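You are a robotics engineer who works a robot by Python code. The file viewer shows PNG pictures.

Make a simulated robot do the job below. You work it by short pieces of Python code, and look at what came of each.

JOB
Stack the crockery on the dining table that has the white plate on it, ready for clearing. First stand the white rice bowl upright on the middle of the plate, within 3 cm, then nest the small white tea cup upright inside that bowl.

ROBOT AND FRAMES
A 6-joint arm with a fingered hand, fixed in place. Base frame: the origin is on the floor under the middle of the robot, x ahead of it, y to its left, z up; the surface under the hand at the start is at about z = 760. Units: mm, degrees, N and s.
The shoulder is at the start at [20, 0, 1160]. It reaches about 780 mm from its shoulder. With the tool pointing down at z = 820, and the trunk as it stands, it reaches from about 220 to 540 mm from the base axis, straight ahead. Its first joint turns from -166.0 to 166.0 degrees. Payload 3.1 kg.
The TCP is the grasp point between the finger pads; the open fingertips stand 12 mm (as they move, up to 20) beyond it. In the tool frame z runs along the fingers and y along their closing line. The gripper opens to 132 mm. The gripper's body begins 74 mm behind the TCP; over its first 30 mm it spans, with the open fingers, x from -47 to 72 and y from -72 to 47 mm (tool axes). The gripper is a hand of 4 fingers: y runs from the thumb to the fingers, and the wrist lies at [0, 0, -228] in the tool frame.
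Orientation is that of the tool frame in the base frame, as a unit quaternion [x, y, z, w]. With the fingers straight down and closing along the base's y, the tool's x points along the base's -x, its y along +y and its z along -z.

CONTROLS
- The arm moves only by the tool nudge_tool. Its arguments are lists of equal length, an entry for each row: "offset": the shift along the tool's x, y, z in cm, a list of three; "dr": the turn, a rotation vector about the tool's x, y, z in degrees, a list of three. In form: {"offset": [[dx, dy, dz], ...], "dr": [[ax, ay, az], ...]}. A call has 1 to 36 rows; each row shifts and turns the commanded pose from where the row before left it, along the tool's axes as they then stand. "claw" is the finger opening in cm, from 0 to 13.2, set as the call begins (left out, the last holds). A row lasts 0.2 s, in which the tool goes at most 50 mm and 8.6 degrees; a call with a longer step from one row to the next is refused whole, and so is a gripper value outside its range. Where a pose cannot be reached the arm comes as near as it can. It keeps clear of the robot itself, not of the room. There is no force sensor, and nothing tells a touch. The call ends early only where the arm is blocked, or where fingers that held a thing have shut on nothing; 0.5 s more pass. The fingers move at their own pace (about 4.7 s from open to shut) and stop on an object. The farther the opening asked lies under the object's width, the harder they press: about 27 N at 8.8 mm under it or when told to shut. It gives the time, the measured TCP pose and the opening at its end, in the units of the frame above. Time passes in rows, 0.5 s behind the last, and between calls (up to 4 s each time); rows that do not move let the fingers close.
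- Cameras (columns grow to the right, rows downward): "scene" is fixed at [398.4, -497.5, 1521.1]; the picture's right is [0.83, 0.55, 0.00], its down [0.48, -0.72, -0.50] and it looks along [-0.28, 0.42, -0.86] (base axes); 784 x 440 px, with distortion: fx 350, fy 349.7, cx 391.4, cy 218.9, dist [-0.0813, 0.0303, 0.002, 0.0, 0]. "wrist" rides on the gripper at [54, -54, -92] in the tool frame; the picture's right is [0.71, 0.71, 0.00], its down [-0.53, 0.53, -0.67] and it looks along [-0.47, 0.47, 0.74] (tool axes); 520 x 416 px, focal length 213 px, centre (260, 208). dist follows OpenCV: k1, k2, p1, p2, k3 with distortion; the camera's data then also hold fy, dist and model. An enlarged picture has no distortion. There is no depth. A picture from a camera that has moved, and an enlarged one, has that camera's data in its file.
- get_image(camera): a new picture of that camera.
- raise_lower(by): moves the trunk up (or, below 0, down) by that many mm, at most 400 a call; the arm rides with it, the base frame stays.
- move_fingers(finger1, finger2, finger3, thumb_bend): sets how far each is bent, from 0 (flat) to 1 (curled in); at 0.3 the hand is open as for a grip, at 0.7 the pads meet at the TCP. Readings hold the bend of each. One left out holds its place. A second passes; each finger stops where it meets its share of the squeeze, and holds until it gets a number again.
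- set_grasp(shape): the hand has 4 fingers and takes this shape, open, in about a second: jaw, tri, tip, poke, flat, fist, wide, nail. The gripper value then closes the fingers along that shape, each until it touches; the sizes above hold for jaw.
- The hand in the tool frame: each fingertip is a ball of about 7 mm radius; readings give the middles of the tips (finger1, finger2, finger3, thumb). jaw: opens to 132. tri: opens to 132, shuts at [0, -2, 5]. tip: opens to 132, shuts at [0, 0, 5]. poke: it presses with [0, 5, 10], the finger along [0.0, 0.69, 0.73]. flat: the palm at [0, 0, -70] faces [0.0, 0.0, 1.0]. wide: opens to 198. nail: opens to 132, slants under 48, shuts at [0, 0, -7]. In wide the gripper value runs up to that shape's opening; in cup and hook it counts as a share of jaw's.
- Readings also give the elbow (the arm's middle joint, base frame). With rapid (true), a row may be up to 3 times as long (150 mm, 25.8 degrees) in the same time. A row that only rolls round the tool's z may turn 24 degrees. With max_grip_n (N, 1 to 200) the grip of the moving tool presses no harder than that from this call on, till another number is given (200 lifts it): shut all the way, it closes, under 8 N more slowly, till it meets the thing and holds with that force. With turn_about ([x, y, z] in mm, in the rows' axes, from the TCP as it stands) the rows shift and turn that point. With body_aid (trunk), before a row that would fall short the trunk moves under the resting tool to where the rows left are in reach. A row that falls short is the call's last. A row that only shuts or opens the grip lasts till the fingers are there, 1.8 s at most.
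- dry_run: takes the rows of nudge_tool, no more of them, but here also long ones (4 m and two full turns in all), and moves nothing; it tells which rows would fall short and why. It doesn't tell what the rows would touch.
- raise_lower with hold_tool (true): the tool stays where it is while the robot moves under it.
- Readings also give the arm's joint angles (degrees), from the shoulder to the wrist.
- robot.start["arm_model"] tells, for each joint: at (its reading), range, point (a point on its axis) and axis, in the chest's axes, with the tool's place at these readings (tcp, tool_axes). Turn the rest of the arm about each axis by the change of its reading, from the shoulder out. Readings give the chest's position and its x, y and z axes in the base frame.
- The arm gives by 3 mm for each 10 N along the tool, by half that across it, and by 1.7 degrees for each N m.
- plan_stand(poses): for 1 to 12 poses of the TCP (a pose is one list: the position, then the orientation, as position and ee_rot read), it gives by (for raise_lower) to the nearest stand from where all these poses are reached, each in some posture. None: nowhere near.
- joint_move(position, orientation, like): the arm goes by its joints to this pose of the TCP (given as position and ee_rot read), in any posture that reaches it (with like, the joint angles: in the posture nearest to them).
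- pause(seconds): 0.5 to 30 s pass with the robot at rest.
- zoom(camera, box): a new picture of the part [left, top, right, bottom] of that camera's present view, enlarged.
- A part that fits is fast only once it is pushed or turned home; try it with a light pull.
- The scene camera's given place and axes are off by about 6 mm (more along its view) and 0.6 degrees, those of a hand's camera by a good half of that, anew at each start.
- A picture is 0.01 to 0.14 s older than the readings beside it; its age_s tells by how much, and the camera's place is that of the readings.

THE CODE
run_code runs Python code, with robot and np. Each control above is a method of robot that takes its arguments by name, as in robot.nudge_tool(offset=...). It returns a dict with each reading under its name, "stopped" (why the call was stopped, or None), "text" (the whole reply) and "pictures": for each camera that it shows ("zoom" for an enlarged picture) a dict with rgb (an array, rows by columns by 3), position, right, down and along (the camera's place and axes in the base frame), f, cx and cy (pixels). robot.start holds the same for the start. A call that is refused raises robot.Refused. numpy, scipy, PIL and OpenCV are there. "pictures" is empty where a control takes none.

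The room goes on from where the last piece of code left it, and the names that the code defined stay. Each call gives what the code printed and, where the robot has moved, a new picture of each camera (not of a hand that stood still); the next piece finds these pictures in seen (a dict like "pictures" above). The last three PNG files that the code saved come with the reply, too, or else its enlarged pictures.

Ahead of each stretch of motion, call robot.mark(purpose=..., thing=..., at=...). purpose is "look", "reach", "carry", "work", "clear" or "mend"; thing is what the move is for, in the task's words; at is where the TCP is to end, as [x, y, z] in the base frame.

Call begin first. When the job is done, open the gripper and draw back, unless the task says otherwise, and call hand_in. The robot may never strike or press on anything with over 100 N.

Request:
begin()

```text
The code runs in /workdir/runs/start0.
clock: 0.0
position: [298.9, -194.8, 1041.9]
ee_rot: [0.0, 1.0, 0.0, -0.001]
gripper_width: 131.9
shape: jaw
bend: [0.3, 0.3, 0.3, 0.3]
fingertips: [[71.8, -0.1, 5.4], [0.4, 71.7, 5.0], [-71.8, -0.2, 4.6], [-0.1, -73.1, 5.1]]
joint angles: [35.2, 16.1, 0.0, 112.7, 0.0, 51.2, -125.2]
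elbow: [107.6, -61.0, 1415.0]
trunk travel left (down, up): [-284.0, 101.0]
chest position: [1.3, 0.5, 1158.2]
chest axes: [[1.0, 0.0004, -0.0008], [-0.0004, 1.0, -0.0002], [0.0008, 0.0002, 1.0]]
at 0 s; pictures: scene, wrist
```

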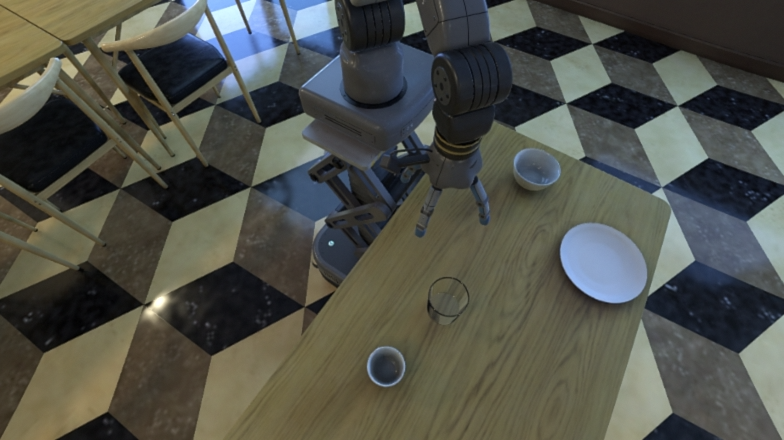

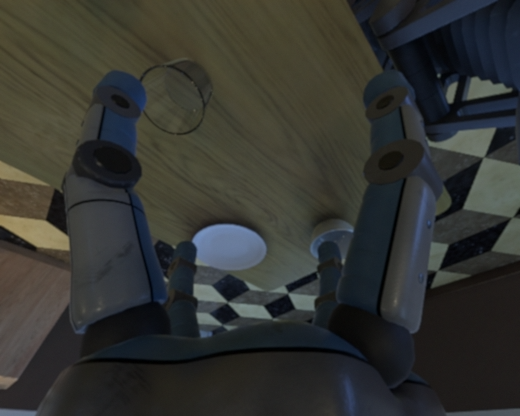

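```python
print(robot.start.keys())
print(robot.start['arm_model'])
for k,v in robot.start['pictures'].items():
    print(k,{a:b for a,b in v.items() if a!='rgb'})
from PIL import Image
Z={}
for n,b in dict(bowl=[497,135,577,205],cup=[351,336,421,398],plate=[545,210,665,315]).items():
    r=robot.zoom(camera='scene',box=b)
    Z[n]=r['pictures']['zoom']
    print(n,Z[n]['rgb'].shape,{a:b for a,b in Z[n].items() if a!='rgb'})
    Image.fromarray(Z[n]['rgb']).save(n+'.png')
```

```text
dict_keys(['stopped', 'text', 'clock', 'position', 'ee_rot', 'gripper_width', 'shape', 'bend', 'fingertips', 'joint angles', 'elbow', 'trunk travel left (down, up)', 'chest position', 'chest axes', 'pictures', 'arm_model'])
{'at': [35.16, 16.09, 0.0, 112.73, -0.01, 51.18, -125.18], 'range': [[-164.0, 164.0], [-84.0, 118.0], [0.0, 0.0], [2.0, 147.0], [-164.0, 164.0], [-115.0, 115.0], [-172.0, 172.0]], 'point': [[19.2, -0.3, -150.4], [19.1, -0.3, 0.7], [37.7, -13.5, 79.9], [107.5, -62.8, 255.4], [179.9, -113.7, 227.4], [297.0, -196.2, 112.2], [297.1, -196.1, 42.2]], 'axis': [[0.0008, 0.0002, -1.0], [0.5759, 0.8176, 0.0007], [0.0, 0.0, 0.0], [0.5759, 0.8176, 0.0007], [0.6374, -0.4485, -0.6266], [0.5758, 0.8176, 0.0006], [0.0007, 0.0002, -1.0]], 'slides': [False, False, False, False, False, False, False], 'tcp': [297.2, -196.1, -115.7], 'tool_axes': [[-1.0, -0.0004, -0.0007], [-0.0004, 1.0, 0.0002], [0.0007, 0.0002, -1.0]]}
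scene {'position': array([ 398.4, -497.5, 1521.1]), 'right': array([0.8346, 0.5508, 0.    ]), 'down': array([ 0.4755, -0.7205, -0.5047]), 'along': array([-0.278 ,  0.4212, -0.8633]), 'f': 350.0, 'cx': 391.4, 'cy': 218.9, 'fy': 349.7, 'dist': array([-0.0813,  0.0303,  0.002 ,  0.    ,  0.    ]), 'model': 'radial', 'age_s': 0.047}
wrist {'position': array([ 243.7, -247.7, 1134.7]), 'right': array([-0.708 ,  0.7062, -0.001 ]), 'down': array([0.5251, 0.5273, 0.668 ]), 'along': array([ 0.4722,  0.4724, -0.7442]), 'f': 213.0, 'cx': 260.0, 'cy': 208.0, 'age_s': 0.045}
bowl (443, 784, 3) {'position': array([ 398.4, -497.5, 1521.1]), 'right': array([0.8346, 0.5508, 0.    ]), 'down': array([ 0.4755, -0.7205, -0.5047]), 'along': array([-0.278 ,  0.4212, -0.8633]), 'f': 2142.7, 'cx': -517.4, 'cy': 529.6, 'age_s': 0.047}
cup (443, 784, 3) {'position': array([ 398.4, -497.5, 1521.1]), 'right': array([0.8346, 0.5508, 0.    ]), 'down': array([ 0.4755, -0.7205, -0.5047]), 'along': array([-0.278 ,  0.4212, -0.8633]), 'f': 2409.8, 'cx': 429.8, 'cy': -812.9, 'age_s': 0.047}
plate (443, 784, 3) {'position': array([ 398.4, -497.5, 1521.1]), 'right': array([0.8346, 0.5508, 0.    ]), 'down': array([ 0.4755, -0.7205, -0.5047]), 'along': array([-0.278 ,  0.4212, -0.8633]), 'f': 1415.1, 'cx': -501.1, 'cy': 39.3, 'age_s': 0.047}
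at 0 s; pictures: bowl.png, cup.png, plate.png
```

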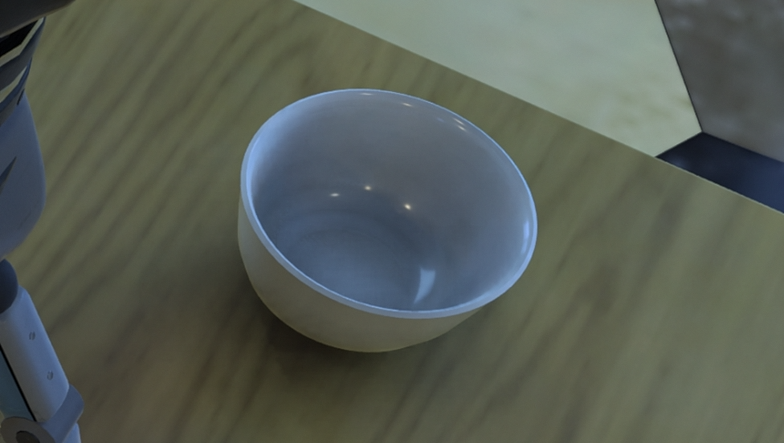

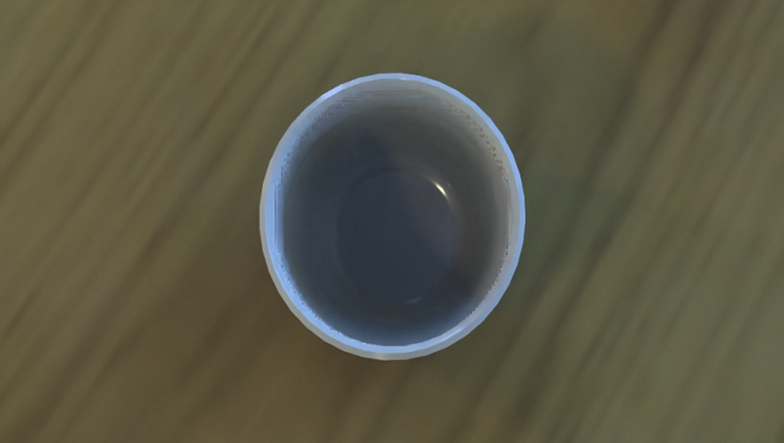

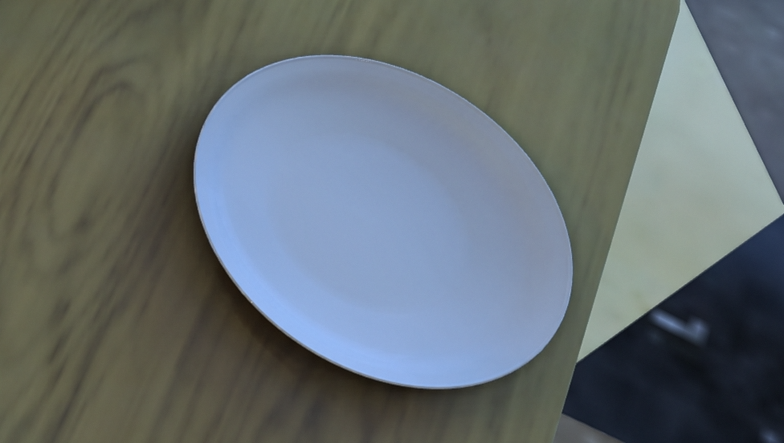

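```python
for n,(c,b) in dict(wbowl=('wrist',[295,205,375,275]),wplate=('wrist',[180,205,280,285]),glass=('scene',[410,265,490,335])).items():
    r=robot.zoom(camera=c,box=b)
    Z[n]=r['pictures']['zoom']
    print(n,Z[n]['rgb'].shape,{a:b for a,b in Z[n].items() if a!='rgb'})
    Image.fromarray(Z[n]['rgb']).save(n+'.png')
```

```text
wbowl (416, 520, 3) {'position': array([ 243.7, -247.7, 1134.7]), 'right': array([-0.708 ,  0.7062, -0.001 ]), 'down': array([0.5251, 0.5273, 0.668 ]), 'along': array([ 0.4722,  0.4724, -0.7442]), 'f': 1265.6, 'cx': -185.7, 'cy': 17.8, 'age_s': 0.045}
wplate (416, 520, 3) {'position': array([ 243.7, -247.7, 1134.7]), 'right': array([-0.708 ,  0.7062, -0.001 ]), 'down': array([0.5251, 0.5273, 0.668 ]), 'along': array([ 0.4722,  0.4724, -0.7442]), 'f': 1107.4, 'cx': 416.0, 'cy': 15.6, 'age_s': 0.045}
glass (443, 784, 3) {'position': array([ 398.4, -497.5, 1521.1]), 'right': array([0.8346, 0.5508, 0.    ]), 'down': array([ 0.4755, -0.7205, -0.5047]), 'along': array([-0.278 ,  0.4212, -0.8633]), 'f': 2173.5, 'cx': 23.8, 'cy': -287.0, 'age_s': 0.047}
at 0 s; pictures: wbowl.png, wplate.png, glass.png
```

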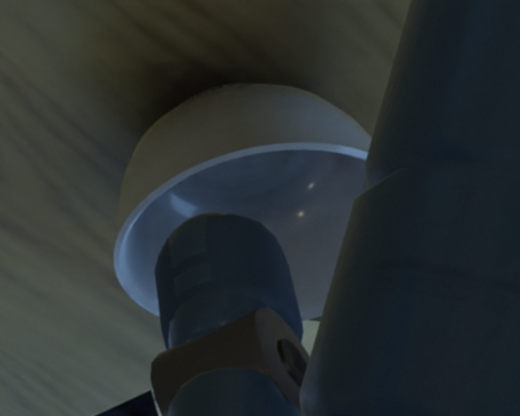

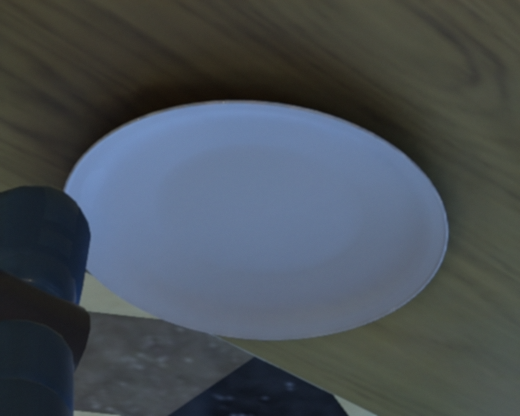

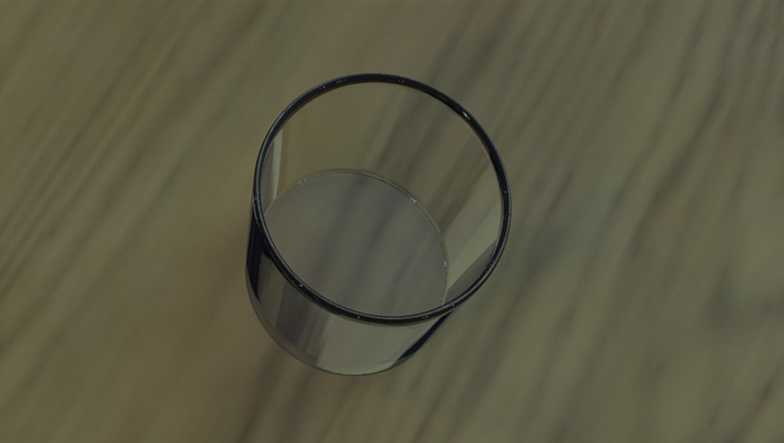

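```python
from scipy.optimize import least_squares
from scipy.spatial.transform import Rotation as Rot
import cv2
def ray(c,u,v):
    x=(u-c['cx'])/c['f']; y=(v-c['cy'])/c.get('fy',c['f'])
    if 'dist' in c:
        p=cv2.undistortPoints(np.array([[[x,y]]],float),np.eye(3),np.array(c['dist']))[0,0]; x,y=p
    d=c['along']+x*c['right']+y*c['down']
    return d/np.linalg.norm(d)
def onz(c,u,v,z):
    d=ray(c,u,v); return c['position']+d*(z-c['position'][2])/d[2]
def proj(c,P):
    P=np.atleast_2d(P)-c['position']
    M=np.linalg.inv(np.array([c['right'],c['down'],c['along']]).T)
    q=P@M.T
    x=q[:,0]/q[:,2];y=q[:,1]/q[:,2]
    if 'dist' in c:
        k1,k2,p1,p2,k3=c['dist'];r=x*x+y*y;s=1+k1*r+k2*r*r
        x,y=x*s+2*p1*x*y+p2*(r+2*x*x),y*s+p1*(r+2*y*y)+2*p2*x*y
    return np.c_[c['cx']+c['f']*x,c['cy']+c.get('fy',c['f'])*y]
def fitc(obs,x0,z=None):
    def res(p):
        zz=p[3] if z is None else z
        out=[]
        for c,pts in obs:
            for u,v in pts:
                q=onz(c,u,v,zz); out.append(np.hypot(q[0]-p[0],q[1]-p[1])-p[2])
        return out
    r=least_squares(res,x0 if z is None else x0[:3]); return r.x.round(1),np.std(r.fun).round(2)
P=dict(bowl=[(241,180),(250,143),(290,105),(360,89),(430,102),(490,138),(527,185),(537,230),(520,275),(480,307),(420,319),(350,307),(290,273),(252,225)],
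cup=[(392,73),(330,91),(280,143),(260,220),(280,295),(330,345),(390,360),(450,344),(505,290),(525,215),(505,141),(455,90)],
plate=[(194,175),(205,120),(250,73),(330,55),(410,70),(490,118),(550,190),(573,270),(555,335),(510,374),(440,389),(360,374),(280,327),(220,258)],
wbowl=[(114,262),(125,226),(160,188),(220,157),(290,143),(340,146),(366,153),(125,292),(155,316)],
wplate=[(65,187),(90,149),(150,113),(230,100),(310,110),(390,145),(435,190),(448,230),(430,280),(370,321),(280,339),(200,332),(130,305)],
glass=[(253,195),(265,140),(310,92),(378,73),(450,97),(497,150),(511,210),(495,265),(450,310),(390,325),(320,303),(270,250)])
print('bowl',fitc([(Z['bowl'],P['bowl']),(Z['wbowl'],P['wbowl'])],[400,200,60,820]))
print('plate',fitc([(Z['plate'],P['plate']),(Z['wplate'],P['wplate'])],[600,100,100,780]))
for n in ['bowl','cup','plate','glass']:
    for z in [760,780,800,820,840,860]:
        print(n,z,fitc([(Z[n],P[n])],[400,0,50],z))
r=robot.zoom(camera='wrist',box=[125,50,225,140]);Z['wglass']=r['pictures']['zoom']
```

```text
bowl (array([401.9, 188.1,  64.3, 811.2]), np.float64(5.4))
plate (array([640.1,  39.5, 102.1, 775.8]), np.float64(6.34))
bowl 760 (array([399.8, 243.2,  65.8]), np.float64(0.41))
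bowl 780 (array([399.8, 223.8,  64. ]), np.float64(0.4))
bowl 800 (array([399.7, 204.3,  62.3]), np.float64(0.39))
bowl 820 (array([399.7, 184.8,  60.6]), np.float64(0.38))
bowl 840 (array([399.6, 165.4,  58.9]), np.float64(0.37))
bowl 860 (array([399.6, 145.9,  57.1]), np.float64(0.36))
cup 760 (array([ 335.8, -422.7,   38.8]), np.float64(0.16))
cup 780 (array([ 337.5, -424.7,   37.8]), np.float64(0.16))
cup 800 (array([ 339.1, -426.7,   36.8]), np.float64(0.15))
cup 820 (array([ 340.8, -428.6,   35.8]), np.float64(0.15))
cup 840 (array([ 342.4, -430.6,   34.8]), np.float64(0.15))
cup 860 (array([ 344. , -432.5,   33.7]), np.float64(0.14))
plate 760 (array([644.8,  59.7, 104.9]), np.float64(0.23))
plate 780 (array([638.3,  45. , 102.1]), np.float64(0.22))
plate 800 (array([631.8,  30.4,  99.3]), np.float64(0.22))
plate 820 (array([625.3,  15.8,  96.6]), np.float64(0.21))
plate 840 (array([618.9,   1.1,  93.8]), np.float64(0.21))
plate 860 (array([612.4, -13.5,  91.1]), np.float64(0.2))
glass 760 (array([ 371.1, -222.6,   46. ]), np.float64(0.34))
glass 780 (array([ 371.9, -229.8,   44.8]), np.float64(0.33))
glass 800 (array([ 372.6, -237.1,   43.6]), np.float64(0.32))
glass 820 (array([ 373.3, -244.3,   42.4]), np.float64(0.31))
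glass 840 (array([ 374. , -251.5,   41.2]), np.float64(0.31))
glass 860 (array([ 374.7, -258.7,   40. ]), np.float64(0.3))
at 0 s; pictures: 008_zoom.png
```

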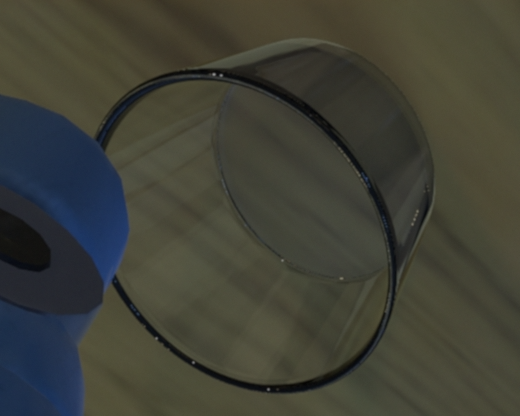

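```python
P['wglass']=[(97,135),(130,92),(200,68),(270,85),(330,122),(375,185),(397,260),(390,320),(350,372),(275,392),(200,372),(140,324),(112,282)]
for n in ['wbowl','wplate','wglass']:
    for z in [760,780,800,820,840,860]:
        print(n,z,fitc([(Z[n],P[n])],[400,100,50] if n!='wglass' else [370,-250,40],z))
s=robot.start['pictures']['scene']
R=Rot.from_quat(robot.start['ee_rot']).as_matrix()
tips=np.array(robot.start['fingertips'])@R.T+robot.start['position']
print(tips,proj(s,tips))
r=robot.zoom(camera='scene',box=[400,140,510,245]);zz=r['pictures']['zoom'];im=zz['rgb'].copy()
for u,v in proj(zz,tips): cv2.circle(im,(int(u),int(v)),3,(255,0,0),-1)
Image.fromarray(im).save('a.png')
w=robot.start['pictures']['wrist'];im=cv2.resize(w['rgb'],None,fx=2,fy=2)
im=(255*(im/255.)**0.6).astype(np.uint8)
for u,v in proj(w,tips): cv2.circle(im,(int(2*u),int(2*v)),3,(255,0,0),-1)
Image.fromarray(im).save('b.png')
```

```text
wbowl 760 (array([  227833. , -1066923.2,  1091085.5]), np.float64(22.92))
wbowl 780 (array([  237415.1, -1111991.7,  1137139.9]), np.float64(21.7))
wbowl 800 (array([  251486.1, -1178230.7,  1204835.7]), np.float64(20.47))
wbowl 820 (array([401.7, 165.1,  59.8]), np.float64(0.24))
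wbowl 840 (array([391.7, 138.9,  56. ]), np.float64(0.22))
wbowl 860 (array([381.6, 112.6,  52.2]), np.float64(0.21))
wplate 760 (array([658.8,  42.5, 106. ]), np.float64(0.68))
wplate 780 (array([636.7,  27. , 100.3]), np.float64(0.64))
wplate 800 (array([614.5,  11.5,  94.7]), np.float64(0.61))
wplate 820 (array([592.4,  -4. ,  89. ]), np.float64(0.57))
wplate 840 (array([570.2, -19.5,  83.4]), np.float64(0.53))
wplate 860 (array([548. , -35. ,  77.7]), np.float64(0.5))
wglass 760 (array([ 421.1, -275.1,   53.3]), np.float64(0.48))
wglass 780 (array([ 411.6, -273.7,   50.5]), np.float64(0.46))
wglass 800 (array([ 402.2, -272.2,   47.6]), np.float64(0.43))
wglass 820 (array([ 392.7, -270.7,   44.8]), np.float64(0.41))
wglass 840 (array([ 383.2, -269.3,   41.9]), np.float64(0.38))
wglass 860 (array([ 373.8, -267.8,   39.1]), np.float64(0.35))
[[ 227.08934361 -194.9        1036.64361066]
 [ 298.49000081 -123.1        1036.90081   ]
 [ 370.69065641 -195.         1037.15640934]
 [ 298.98979981 -267.9        1036.7998102 ]] [[405.37009997 186.52615354]
 [462.29791667 176.89555037]
 [481.76329638 227.18620716]
 [419.45800318 239.33642433]]
at 0 s; pictures: a.png, b.png
```

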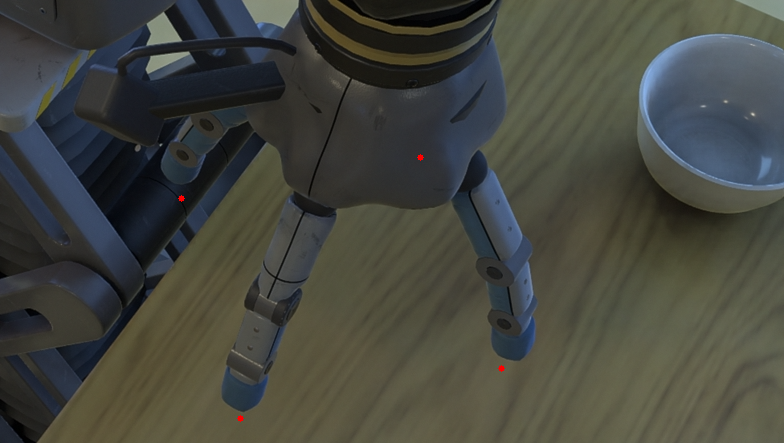

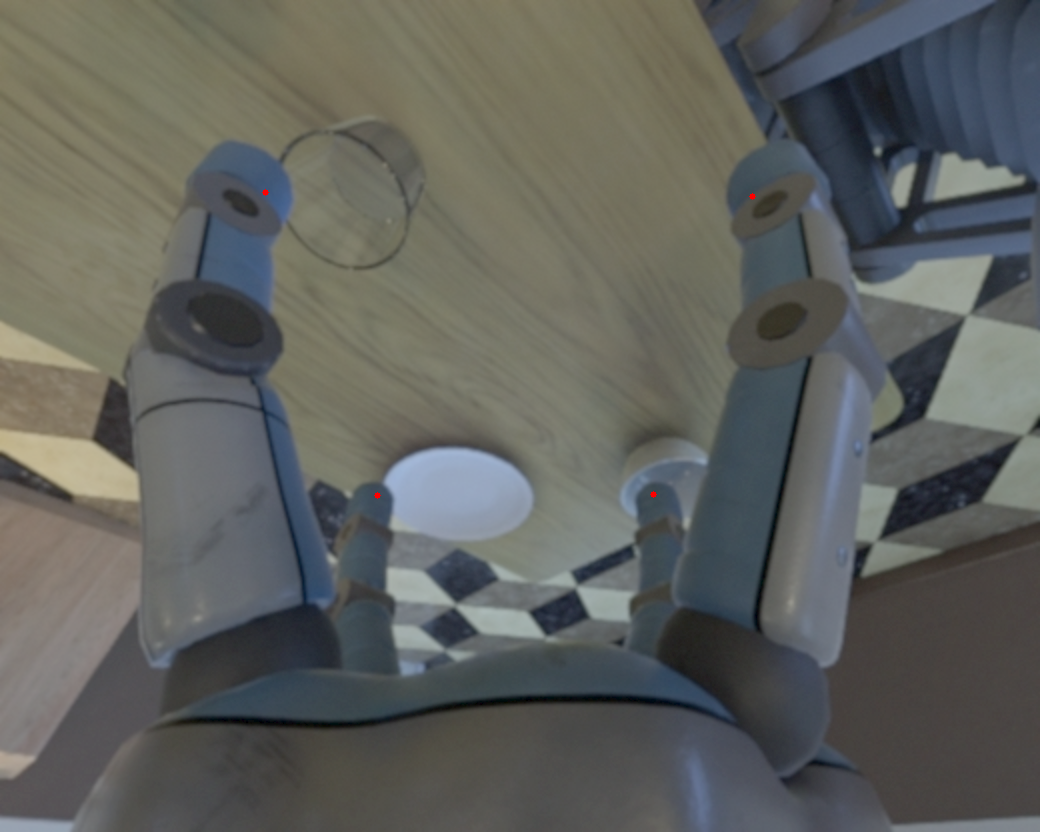

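```python
def ori(az,tilt,camrel):
    # az: azimuth of lean (fingers point outward along az), camrel: azimuth of hand camera relative to az
    R0=np.array([[-1,0,0],[0,1,0],[0,0,-1.]]).T  # camera at azimuth 225
    return (Rot.from_euler('z',az,degrees=True)*Rot.from_euler('y',-tilt,degrees=True)*Rot.from_euler('z',camrel-225,degrees=True)*Rot.from_matrix(R0))
for tilt in [14,16,17,18,19,20,22,24]:
    out=[]
    for x in [620,625,630,635,640]:
        r=robot.plan_stand(poses=[[x,30,810]+list(ori(2.8,tilt,270).as_quat())])
        out.append(r.get('by'))
    print(tilt,out)
print(r['text'])
# table edge
for uv in [(225,440),(330,297),(420,187),(497,122),(670,205),(605,440)]: print(uv,onz(s,*uv,760).round())
for uv in [(700,5),(765,140)]: print(onz(w,uv[0]/2,uv[1]/2,760).round())
for uv in [(372,165),(303,133),(385,150),(435,105)]:
    print('chest',uv,[onz(s,*uv,z).round() for z in (950,1000)])
# finger joints in the tool frame
p0=np.array(robot.start['position'])
for uv in [(770,203),(781,320)]:
    d=R.T@ray(w,uv[0]/2,uv[1]/2);o=R.T@(w['position']-p0)
    print(o,[ (o+d*(y-o[1])/d[1]).round(1) for y in (-8,-10)])
```

```text
14 [None, None, None, None, None]
16 [None, None, None, None, None]
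17 [None, None, None, None, None]
18 [None, None, None, None, None]
19 [None, None, None, None, None]
20 [None, None, None, None, None]
22 [-100.0, None, None, None, None]
24 [-100.0, -100.0, -100.0, None, None]
by: None
(225, 440) [ 157. -704.  760.]
(330, 297) [ 150. -371.  760.]
(420, 187) [163.  -2. 760.]
(497, 122) [233. 339. 760.]
(670, 205) [756. 325. 760.]
(605, 440) [ 760. -308.  760.]
[ 154. -177.  760.]
[156. -77. 760.]
chest (372, 165) [array([ 109., -132.,  950.]), array([ 134., -164., 1000.])]
chest (303, 133) [array([ -73., -142.,  950.]), array([ -32., -173., 1000.])]
chest (385, 150) [array([109., -83., 950.]), array([ 134., -120., 1000.])]
chest (435, 105) [array([128.,  99., 950.]), array([ 152.,   47., 1000.])]
[ 55.38548941 -52.9        -92.68941451] [array([ 70.1,  -8. , -14.9]), array([ 69.4, -10. , -18.4])]
[ 55.38548941 -52.9        -92.68941451] [array([ 59.8,  -8. , -41.5]), array([ 59.6, -10. , -43.8])]
at 0 s; pictures: scene, wrist
```

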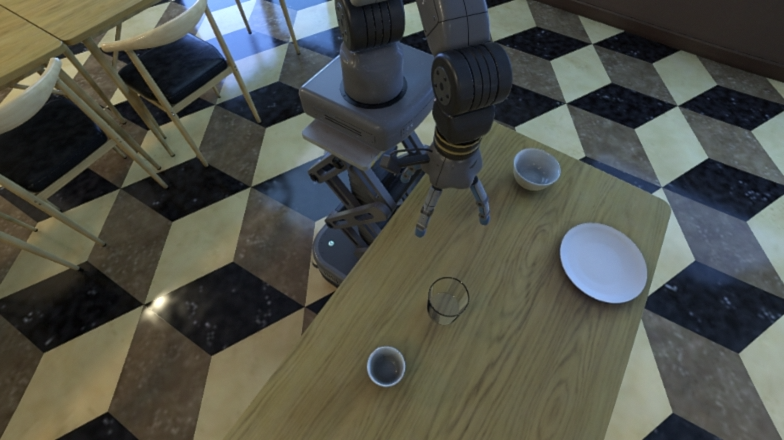

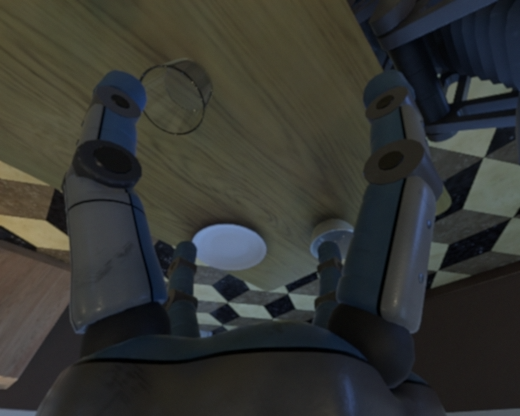

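```python
from scipy.spatial.transform import Slerp
def rows_from(p,Rr,poses):
    off=[];dr=[]
    for q,Q in poses:
        off.append((Rr.inv().apply(np.array(q)-p)/10).tolist()); dr.append((Rr.inv()*Q).as_rotvec(degrees=True).tolist())
        p=np.array(q,float);Rr=Q
    return dict(offset=off,dr=dr)
cp=p0.copy();cR=Rot.from_quat(robot.start['ee_rot'])
for tilt in [16,18,20,22]:
    for x in [625,637]:
        Q=ori(2.8,tilt,270)
        r=robot.dry_run(**rows_from(cp,cR,[([450,30,980],Q),([x,30,930],Q)]))
        print(tilt,x,r['text'])
print(r)
```

```text
16 625 every row is in reach
fingertips at the last pose, as now bent (base frame): [[579.0, -24.0, 913.0], [574.0, 78.0, 913.0], [672.0, 82.0, 941.0], [678.0, -20.0, 941.0]]
16 637 would fall short: row 2 (row 2: the arm is stretched; short by 5.0 mm and 0.0 degrees; no clear posture reaches the last pose from here; it does with the tool turned by [1.0, -15.0, 0.0] degrees about the base axes; with body_aid the robot looks for a place from which the rows are in reach)
fingertips at the last pose, as now bent (base frame): [[591.0, -24.0, 913.0], [586.0, 78.0, 913.0], [684.0, 82.0, 941.0], [690.0, -20.0, 941.0]]
18 625 every row is in reach
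fingertips at the last pose, as now bent (base frame): [[580.0, -24.0, 911.0], [575.0, 78.0, 911.0], [672.0, 82.0, 943.0], [677.0, -20.0, 943.0]]
18 637 every row is in reach
fingertips at the last pose, as now bent (base frame): [[592.0, -24.0, 911.0], [587.0, 78.0, 911.0], [684.0, 82.0, 943.0], [689.0, -20.0, 943.0]]
20 625 every row is in reach
fingertips at the last pose, as now bent (base frame): [[581.0, -24.0, 909.0], [576.0, 78.0, 909.0], [671.0, 82.0, 944.0], [677.0, -20.0, 945.0]]
20 637 every row is in reach
fingertips at the last pose, as now bent (base frame): [[593.0, -24.0, 910.0], [588.0, 78.0, 910.0], [683.0, 82.0, 945.0], [689.0, -20.0, 945.0]]
22 625 every row is in reach
fingertips at the last pose, as now bent (base frame): [[581.0, -24.0, 908.0], [576.0, 78.0, 908.0], [671.0, 82.0, 946.0], [676.0, -20.0, 947.0]]
22 637 every row is in reach
fingertips at the last pose, as now bent (base frame): [[594.0, -24.0, 908.0], [588.0, 78.0, 908.0], [683.0, 82.0, 946.0], [688.0, -20.0, 947.0]]
{'stopped': None, 'text': 'every row is in reach\nfingertips at the last pose, as now bent (base frame): [[594.0, -24.0, 908.0], [588.0, 78.0, 908.0], [683.0, 82.0, 946.0], [688.0, -20.0, 947.0]]', 'every row is in reach': '', 'fingertips at the last pose, as now bent (base frame)': [[594.0, -24.0, 908.0], [588.0, 78.0, 908.0], [683.0, 82.0, 946.0], [688.0, -20.0, 947.0]], 'pictures': {}}
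at 0 s; pictures: scene, wrist
```

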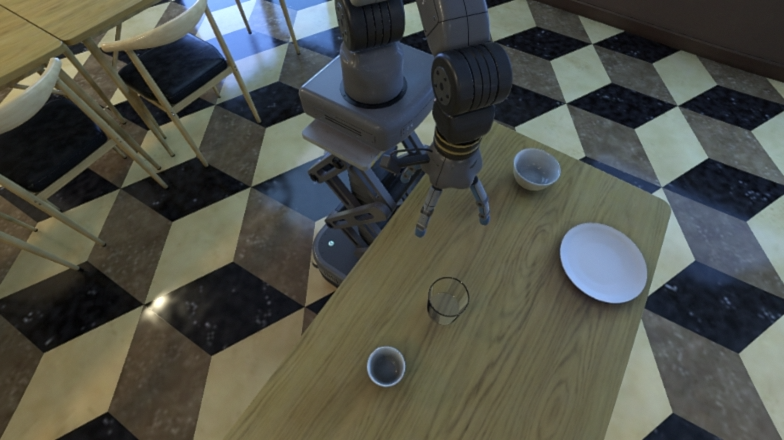

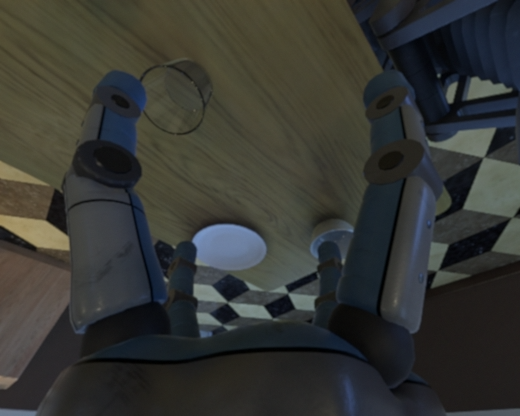

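```python
sil=dict(bowl=[(239,205),(237,232),(239,255),(246,277),(260,299),(280,320),(305,337),(335,348),(370,352),(405,348),(440,335),(470,316)],
 wbowl=[(117,215),(120,190),(128,163),(143,135),(165,115),(190,98),(215,87),(250,83),(285,85),(310,93),(340,110),(365,130)])
cen=dict(bowl=(399.7,184.8),wbowl=(401.7,165.1))
for n in sil:
    c=Z[n]
    print(n)
    for z in range(815,745,-5):
        rr=[np.hypot(*(onz(c,u,v,z)[:2]-cen[n])) for u,v in sil[n]]
        print(z,round(min(rr),1),end=' | ')
    print()
    im=(255*(c['rgb']/255.)**0.6).astype(np.uint8)
    for u,v in sil[n]: cv2.circle(im,(u,v),1,(255,0,0),-1)
    Image.fromarray(im).save(n+'_s.png')
# glass bottom for table height
gb=[(248,290),(262,325),(300,360),(350,376),(395,367)]
wgb=[(260,46),(300,38),(340,47),(385,75),(420,120),(435,175)]
for z in [750,755,760,765,770]:
    print(z,fitc([(Z['glass'],gb)],[374,-257,36],z),fitc([(Z['wglass'],wgb)],[374,-268,36],z))
```

```text
bowl
815 60.2 | 810 58.2 | 805 56.4 | 800 54.9 | 795 53.8 | 790 52.4 | 785 50.6 | 780 48.3 | 775 45.4 | 770 41.8 | 765 37.7 | 760 33.4 | 755 29.2 | 750 24.9 | 
wbowl
815 61.8 | 810 59.0 | 805 56.8 | 800 55.3 | 795 53.7 | 790 52.1 | 785 50.0 | 780 47.8 | 775 45.1 | 770 40.9 | 765 36.2 | 760 31.0 | 755 25.9 | 750 20.4 | 
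750 (array([ 373.9, -251. ,   36.2]), np.float64(0.14)) (array([ 383.9, -269. ,   38.2]), np.float64(0.21))
755 (array([ 374.1, -252.6,   36. ]), np.float64(0.14)) (array([ 382.1, -268.7,   37.7]), np.float64(0.2))
760 (array([ 374.2, -254.2,   35.7]), np.float64(0.14)) (array([ 380.3, -268.4,   37.2]), np.float64(0.2))
765 (array([ 374.4, -255.8,   35.5]), np.float64(0.14)) (array([ 378.5, -268.2,   36.7]), np.float64(0.2))
770 (array([ 374.5, -257.4,   35.3]), np.float64(0.14)) (array([ 376.6, -267.9,   36.2]), np.float64(0.2))
at 0 s; pictures: bowl_s.png, wbowl_s.png
```

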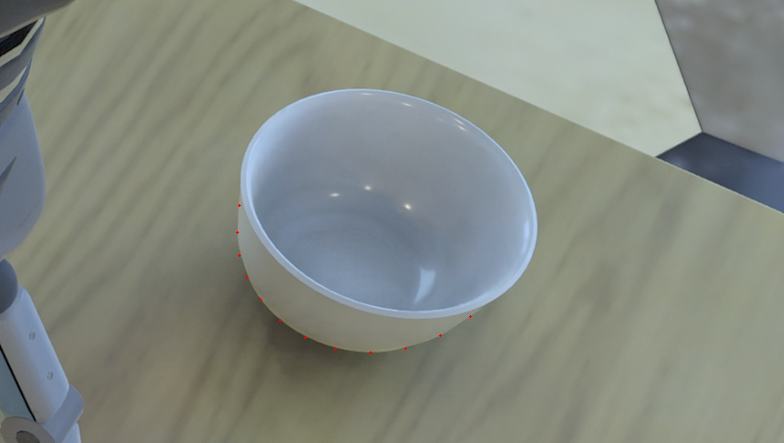

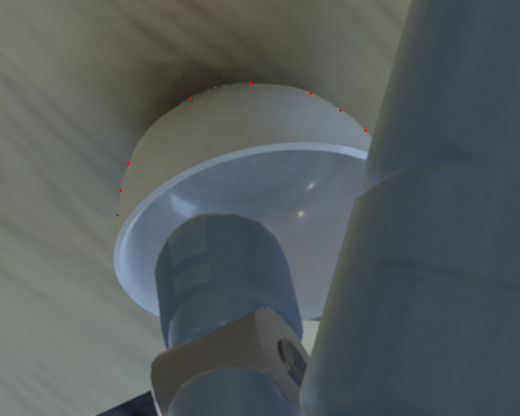

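```python
def mkpath(pts,Q,step=40,blend=0,nmin=3):
    pts=[cp.copy()]+[np.array(p,float) for p in pts]
    dense=[pts[0]]
    for i in range(1,len(pts)-1):
        a,b,c=pts[i-1],pts[i],pts[i+1]
        la=min(blend,np.linalg.norm(b-a)*(0.6 if i==1 else .5)); lc=min(blend,np.linalg.norm(c-b)*(0.6 if i==len(pts)-2 else .5))
        A=b+(a-b)/np.linalg.norm(a-b)*la;C=b+(c-b)/np.linalg.norm(c-b)*lc
        for t in np.linspace(0,1,15): dense.append((1-t)**2*A+2*t*(1-t)*b+t*t*C)
    dense.append(pts[-1]);dense=np.array(dense)
    sl=np.r_[0,np.cumsum(np.linalg.norm(np.diff(dense,axis=0),axis=1))]
    ang=np.degrees((cR.inv()*Q).magnitude())
    n=nmin
    while True:
        wv=np.minimum(1,np.minimum(np.arange(1,n+1),np.arange(n,0,-1))/3.);wv/=wv.sum()
        if wv.max()*sl[-1]<=step and wv.max()*ang<=8: break
        n+=1
    ts=np.minimum(np.cumsum(wv),1);S=Slerp([0,1],Rot.concatenate([cR,Q]))
    return [(np.array([np.interp(t*sl[-1],sl,dense[:,k]) for k in range(3)]),S(t)) for t in ts]
def show(r):
    for k in ['stopped','clock','position','ee_rot','gripper_width','bend','fingertips','joint angles','chest position']: print(k,r.get(k))
    print('cmd',cp.round(1),'err',(np.array(r['position'])-cp).round(1),(Rot.from_quat(r['ee_rot'])*cR.inv()).as_rotvec(degrees=True).round(2))
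def run(poses,**kw):
    global cp,cR,last
    rows=rows_from(cp,cR,poses)
    d=robot.dry_run(**rows)
    if not d['text'].startswith('every row'): raise Exception(d['text'])
    last=robot.nudge_tool(**rows,**kw)
    cp,cR=np.array(poses[-1][0],float),poses[-1][1]
    show(last);return last
Qb=ori(23.8,18,270)
robot.mark(purpose='reach',thing='white rice bowl',at=[400,167,885])
r=robot.set_grasp(shape='wide');show(r)
run(mkpath([[400,167,995]],Qb,step=45))
r=robot.raise_lower(by=-110);cp[2]-=110;show(r)
```

```text
stopped None
clock 0.9
position [298.8, -195.2, 1042.0]
ee_rot [0.0, 1.0, 0.0, -0.001]
gripper_width 193.6
bend [0.0, 0.0, 0.0, 0.02]
fingertips [[104.2, 0.1, -16.7], [0.4, 104.3, -17.6], [-104.2, 0.1, -18.0], [0.0, -104.2, -17.6]]
joint angles [35.2, 16.1, 0.0, 112.7, -0.1, 51.3, -125.2]
chest position [1.3, 0.5, 1158.2]
cmd [ 298.9 -194.8 1041.9] err [-0.1 -0.4  0.1] [0. 0. 0.]
stopped None
clock 4.3
position [399.7, 165.9, 995.7]
ee_rot [-0.559, 0.815, -0.03, 0.152]
gripper_width 195.2
bend [0.0, 0.0, 0.0, 0.02]
fingertips [[104.6, 0.7, -17.5], [-0.1, 104.8, -17.5], [-103.7, -0.2, -18.2], [-0.4, -104.7, -18.3]]
joint angles [-23.5, 23.7, 0.0, 115.6, -0.2, 22.6, -135.1]
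chest position [0.9, 1.2, 1157.4]
cmd [400. 167. 995.] err [-0.3 -1.1  0.7] [-0.24  0.09  0.06]
stopped None
clock 6.2
position [399.2, 166.3, 887.4]
ee_rot [-0.558, 0.815, -0.029, 0.153]
gripper_width 195.4
bend [0.0, 0.0, 0.0, 0.02]
fingertips [[104.6, 0.7, -17.5], [-0.1, 104.8, -17.5], [-103.7, -0.2, -18.2], [-0.4, -104.7, -18.3]]
joint angles [-23.7, 23.6, 0.0, 115.7, -0.3, 22.7, -134.8]
chest position [1.0, 2.0, 1050.2]
cmd [400. 167. 885.] err [-0.8 -0.7  2.4] [-0.07  0.06 -0.01]
at 6 s; pictures: scene, wrist
```

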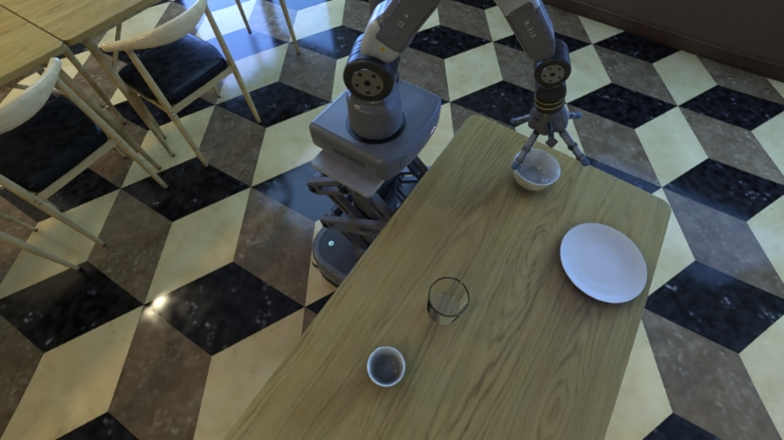

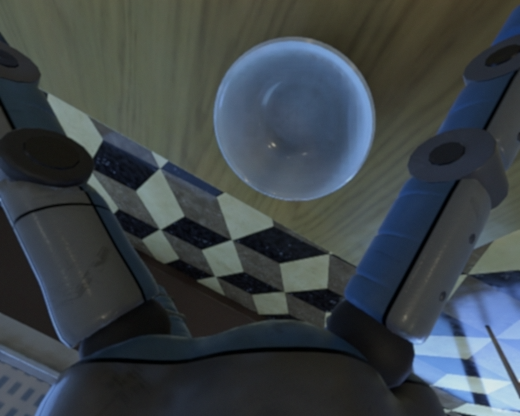

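```python
W1=last['pictures'].get('wrist'); W2=seen['wrist']
print(last['pictures'].keys())
Z['wb2']=robot.zoom(camera='wrist',box=[185,25,405,215])['pictures']['zoom']
Z['h2']=robot.zoom(camera='scene',box=[495,100,605,200])['pictures']['zoom']
def circ(x,y,r,z,n=90):
    a=np.linspace(0,2*np.pi,n,endpoint=False);return np.c_[x+r*np.cos(a),y+r*np.sin(a),np.full(n,z)]
def draw(c,Ps,name,k=2,g=0.7):
    im=cv2.resize((255*(c['rgb']/255.)**g).astype(np.uint8),None,fx=k,fy=k,interpolation=cv2.INTER_CUBIC)
    for Pp,col in zip(Ps,[(255,0,0),(0,255,0),(255,255,0),(255,0,255)]*3):
        for u,v in proj(c,Pp): cv2.circle(im,(int(round(k*u)),int(round(k*v))),1 if len(Pp)>10 else 3,col,-1)
    Image.fromarray(im).save(name)
def tipsw(r): return Rot.from_quat(r['ee_rot']).apply(r['fingertips'])+r['position']
draw(Z['wb2'],[circ(401,167,60,820)],'a.png')
draw(Z['h2'],[tipsw(r)],'b.png',k=1)
if W1 is not None: draw(W1,[circ(401,167,60,820)],'c.png')
```

```text
dict_keys([])
at 6 s; pictures: a.png, b.png
```

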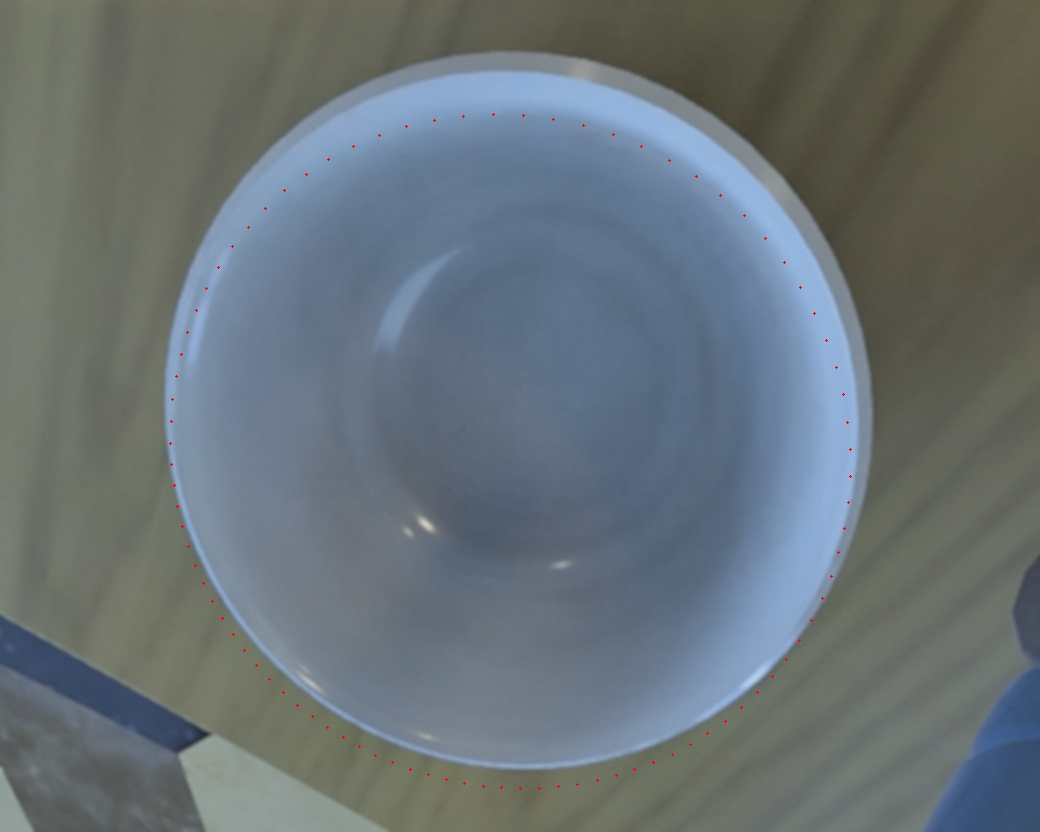

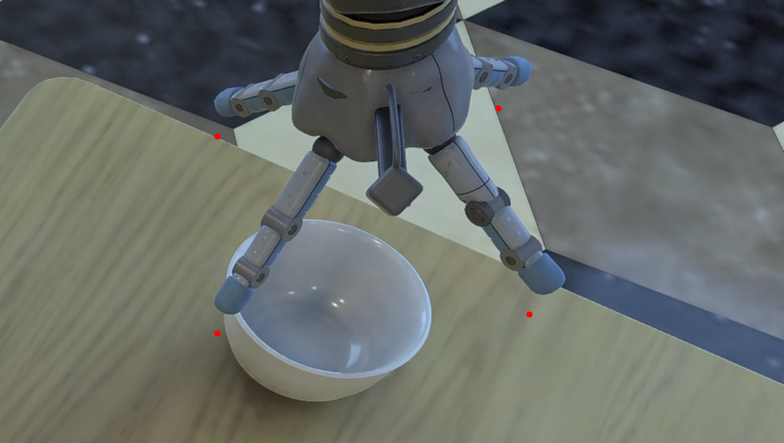

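```python
P['wb2']=[(u/2,v/2) for u,v in [(510,51),(400,68),(300,124),(220,214),(178,305),(165,410),(185,530),(240,635),(320,707),(420,756),(530,770),(640,755),(740,703),(815,622),(860,520),(873,420),(855,300),(800,197),(720,121),(620,67)]]
tipobs=[(zz,tips[[0,2,3]],[(180,170),(511,345),(243,394)]),(Z['h2'],tipsw(r),[(230,301),(227,104),(520,73),(547,281)])]
def iswrist(c): return abs(c['position'][2]-1521.1)>1
def corr(c,e):
    e=e[6:12] if iswrist(c) else e[:6]
    M=np.array([c['right'],c['down'],c['along']]).T
    M2=M@Rot.from_rotvec(e[3:],degrees=True).as_matrix()
    d=dict(c);d['position']=c['position']+M@e[:3];d['right'],d['down'],d['along']=M2.T
    return d
OB=dict(bowl=['bowl','wbowl','wb2'],plate=['plate','wplate'],glass=['glass','wglass'])
X0=dict(bowl=[401,160,60,820],plate=[637,25,101,779],glass=[374,-268,40,855])
def BA():
    names=list(OB)
    def res(p):
        e=p[:12];out=list(e/np.array([5,5,8,.6,.6,.6,3,3,4,.35,.35,.35]))
        for c,T,uv in tipobs:
            cc=corr(c,e);dist=np.linalg.norm(T-cc['position'],axis=1)
            out+=list(((proj(cc,T)-np.array(uv))/c['f']*dist[:,None]/2.0).ravel())
        for i,n in enumerate(names):
            x,y,rr,z=p[12+4*i:16+4*i]
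            for k in OB[n]:
                cc=corr(Z[k],e)
                for u,v in P[k]:
                    q=onz(cc,u,v,z);out.append((np.hypot(q[0]-x,q[1]-y)-rr)/1.0)
        return out
    o=least_squares(res,np.r_[np.zeros(12),np.concatenate([X0[n] for n in names])])
    sd=np.sqrt(np.diag(np.linalg.inv(o.jac.T@o.jac)))
    print('cam',o.x[:12].round(2),'rms',np.std(o.fun).round(2))
    for i,n in enumerate(names): print(n,o.x[12+4*i:16+4*i].round(1),sd[12+4*i:16+4*i].round(1))
    return o.x[:12],{n:o.x[12+4*i:16+4*i] for i,n in enumerate(names)}
E,X=BA()
for z in [750,755,760,765,770]:
    print(z,fitc([(corr(Z['glass'],E),gb)],[374,-267,36],z),fitc([(corr(Z['wglass'],E),wgb)],[374,-268,36],z))
for z in [810,815,820,825,830]: print(z,fitc([(Z['wb2'],P['wb2'])],[400,160,60],z),fitc([(corr(Z['cup'],E),P['cup'])],[340,-440,36],z))
```

```text
cam [ 3.36  5.05 13.35 -0.44 -0.35  0.34  2.85 -1.97  6.97  0.02 -0.07  0.27] rms 0.49
bowl [400.7 161.2  58.5 819.3] [0.8 1.4 0.3 1.8]
plate [633.4  27.5  99.3 776.8] [2.2 2.4 0.6 3.1]
glass [ 375.2 -264.1   39.6  849.2] [1.3 1.2 0.4 2.9]
750 (array([ 374.5, -260.6,   35.5]), np.float64(0.14)) (array([ 381. , -264.4,   37.5]), np.float64(0.2))
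755 (array([ 374.6, -262.1,   35.3]), np.float64(0.14)) (array([ 379.2, -264.2,   37. ]), np.float64(0.2))
760 (array([ 374.8, -263.6,   35. ]), np.float64(0.14)) (array([ 377.3, -263.9,   36.5]), np.float64(0.2))
765 (array([ 375. , -265.2,   34.8]), np.float64(0.14)) (array([ 375.5, -263.6,   36. ]), np.float64(0.19))
770 (array([ 375.1, -266.7,   34.5]), np.float64(0.14)) (array([ 373.7, -263.3,   35.5]), np.float64(0.19))
810 (array([402.7, 166.6,  65. ]), np.float64(0.36)) (array([ 340.9, -432.8,   35.5]), np.float64(0.14))
815 (array([402.7, 164.2,  63.1]), np.float64(0.35)) (array([ 341.4, -433.2,   35.3]), np.float64(0.14))
820 (array([402.8, 161.7,  61.1]), np.float64(0.34)) (array([ 341.8, -433.7,   35. ]), np.float64(0.13))
825 (array([402.8, 159.3,  59.2]), np.float64(0.33)) (array([ 342.2, -434.1,   34.8]), np.float64(0.13))
830 (array([402.8, 156.9,  57.2]), np.float64(0.32)) (array([ 342.6, -434.5,   34.5]), np.float64(0.13))
at 6 s; pictures: none, as the robot has not moved
```

```python
cp=np.array([399.4,166.3,887.2])
robot.mark(purpose='reach',thing='white rice bowl',at=[403,161.5,804])
run(mkpath([[403,161.5,804]],Qb,step=22),claw=16.3)
Z['t']=robot.zoom(camera='scene',box=[490,120,590,210])['pictures']['zoom']
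draw(corr(Z['t'],E),[tipsw(last)],'a.png',k=1)
W3=robot.get_image(camera='wrist')['pictures']['wrist']
draw(corr(W3,E),[circ(*X['bowl']),tipsw(last)],'b.png')
```

```text
stopped None
clock 7.8
position [399.5, 164.1, 808.7]
ee_rot [-0.556, 0.818, -0.023, 0.144]
gripper_width 173.8
bend [0.0, 0.0, 0.11, 0.12]
fingertips [[101.4, -0.2, -13.6], [-0.1, 104.8, -17.5], [-92.0, -0.4, -6.5], [-0.6, -85.3, -2.7]]
joint angles [-22.7, 36.9, 0.0, 115.3, 4.2, 11.1, -139.7]
chest position [-0.0, 0.4, 1050.0]
cmd [403.  161.5 804. ] err [-3.5  2.6  4.7] [-0.04  1.33 -0.31]
at 8 s; pictures: scene, wrist, a.png, b.png
```

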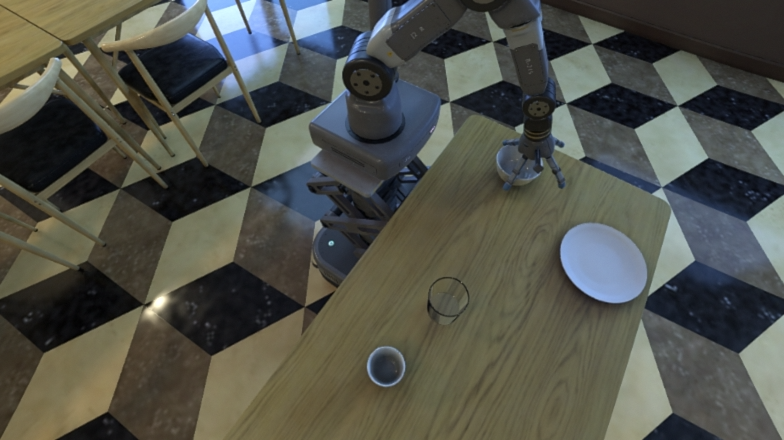

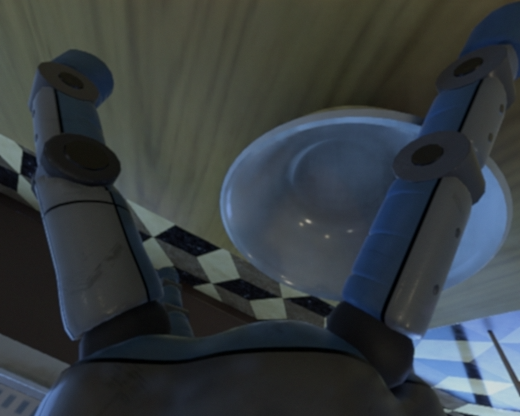

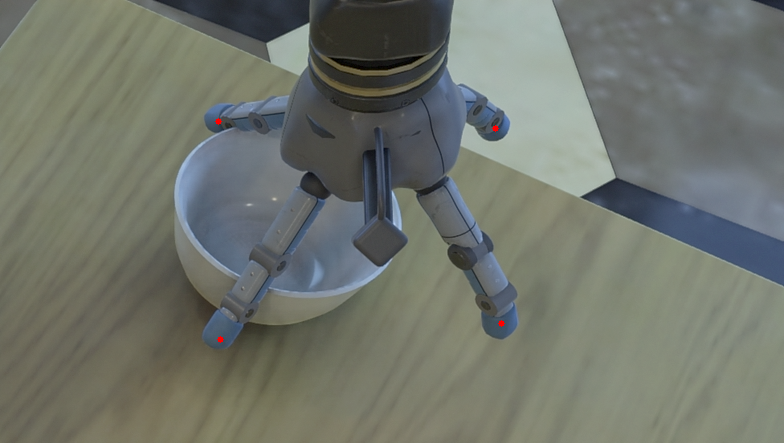

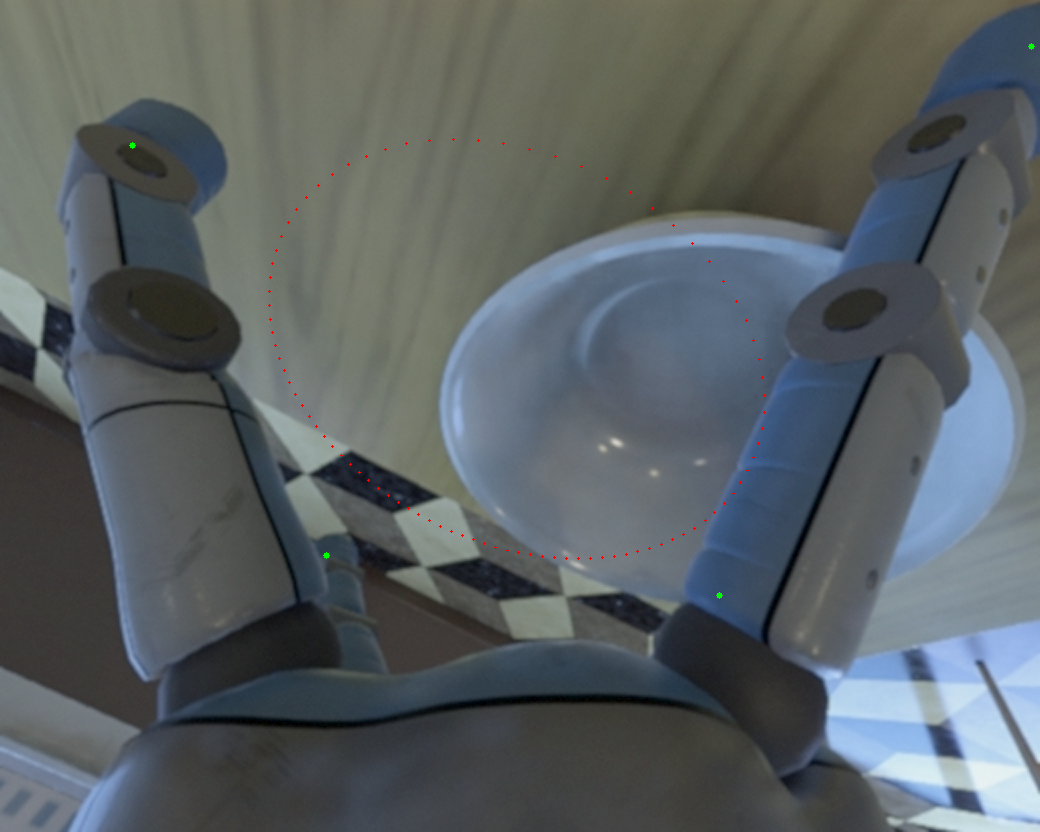

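```python
print(last['text'])
P['t']=[(175,192),(183,163),(205,139),(230,128),(180,220),(200,252),(230,275),(280,295),(320,297),(355,288),(385,268),(402,222),(398,198)]
Z['W3']=W3
P['W3']=[(u/2,v/2) for u,v in [(441,405),(455,345),(500,290),(570,247),(640,226),(710,218),(780,222),(840,235),(985,320),(1015,370),(1026,425),(1010,485),(960,543),(895,578),(455,468),(500,525),(570,570),(650,595)]]
def fit3(keys,x0,rr=58.5):
    def res(p):
        n=np.array([p[3],p[4],1]);n/=np.linalg.norm(n);out=[]
        for k in keys:
            c=corr(Z[k],E)
            for u,v in P[k]:
                d=ray(c,u,v);q=c['position']+d*((p[:3]-c['position'])@n)/(d@n)
                out.append(np.linalg.norm(q-p[:3])-rr)
        return out
    o=least_squares(res,list(x0)+[0,0]);print(keys,o.x[:3].round(1),'tilt',np.degrees(np.arctan(o.x[3:])).round(1),np.std(o.fun).round(2));return o.x
for ks in (['t'],['W3'],['t','W3']): fit3(ks,[360,150,820])
print(tipsw(last))
for k,v in last['pictures'].items(): Image.fromarray(v['rgb']).save(k+'_l.png')
```

```text
clock: 7.8
position: [399.5, 164.1, 808.7]
ee_rot: [-0.556, 0.818, -0.023, 0.144]
gripper_width: 173.8
shape: wide
bend: [0.0, 0.0, 0.11, 0.12]
fingertips: [[101.4, -0.2, -13.6], [-0.1, 104.8, -17.5], [-92.0, -0.4, -6.5], [-0.6, -85.3, -2.7]]
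joint angles: [-22.7, 36.9, 0.0, 115.3, 4.2, 11.1, -139.7]
elbow: [196.1, 73.3, 1250.9]
joints allow a turn about the tool's z of: [310.0, -40.0]
trunk travel left (down, up): [-174.0, 211.0]
chest position: [-0.0, 0.4, 1050.0]
chest axes: [[1.0, 0.0002, 0.0005], [-0.0002, 1.0, -0.0012], [-0.0005, 0.0012, 1.0]]
['t'] [357.9 151.  820.9] tilt [ 0.1 -0.4] 0.24
['W3'] [357.1 151.3 818.3] tilt [0.1 0.6] 0.24
['t', 'W3'] [357.6 151.7 818.7] tilt [0.2 1. ] 0.6
[[361.6570536   69.40624547 800.45595608]
 [300.28298842 201.91026988 804.74170431]
 [429.43772922 247.48536005 834.33248133]
 [476.06032035 131.8730527  828.2877823 ]]
at 8 s; pictures: none, as the robot has not moved
```

```python
robot.mark(purpose='mend',thing='white rice bowl',at=[359.5,152,804])
Qb=ori(24.1,18,270)
run(mkpath([[401,161.5,822],[361,152.3,820],[359.5,152,804]],Qb,step=14,blend=10))
Z['t2']=robot.zoom(camera='scene',box=[470,115,570,205])['pictures']['zoom']
draw(corr(Z['t2'],E),[circ(357.6,151.2,58.5,820),tipsw(last)],'a.png',k=1)
W4=robot.get_image(camera='wrist')['pictures']['wrist']
draw(corr(W4,E),[circ(357.1,151.3,58.5,818.3),tipsw(last)],'b.png')
```

```text
stopped None
clock 9.9
position [358.0, 150.5, 803.9]
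ee_rot [-0.562, 0.813, -0.03, 0.153]
gripper_width 164.1
bend [0.16, 0.15, 0.15, 0.09]
fingertips [[87.6, -0.3, -4.9], [-0.7, 87.2, -4.7], [-87.8, -0.9, -4.2], [-0.2, -87.6, -4.8]]
joint angles [-24.1, 32.4, 0.0, 127.7, -3.0, 2.0, -132.2]
chest position [1.6, 0.4, 1049.5]
cmd [359.5 152.  804. ] err [-1.5 -1.5 -0.1] [-0.24 -0.03  0.17]
at 10 s; pictures: scene, wrist, a.png, b.png
```

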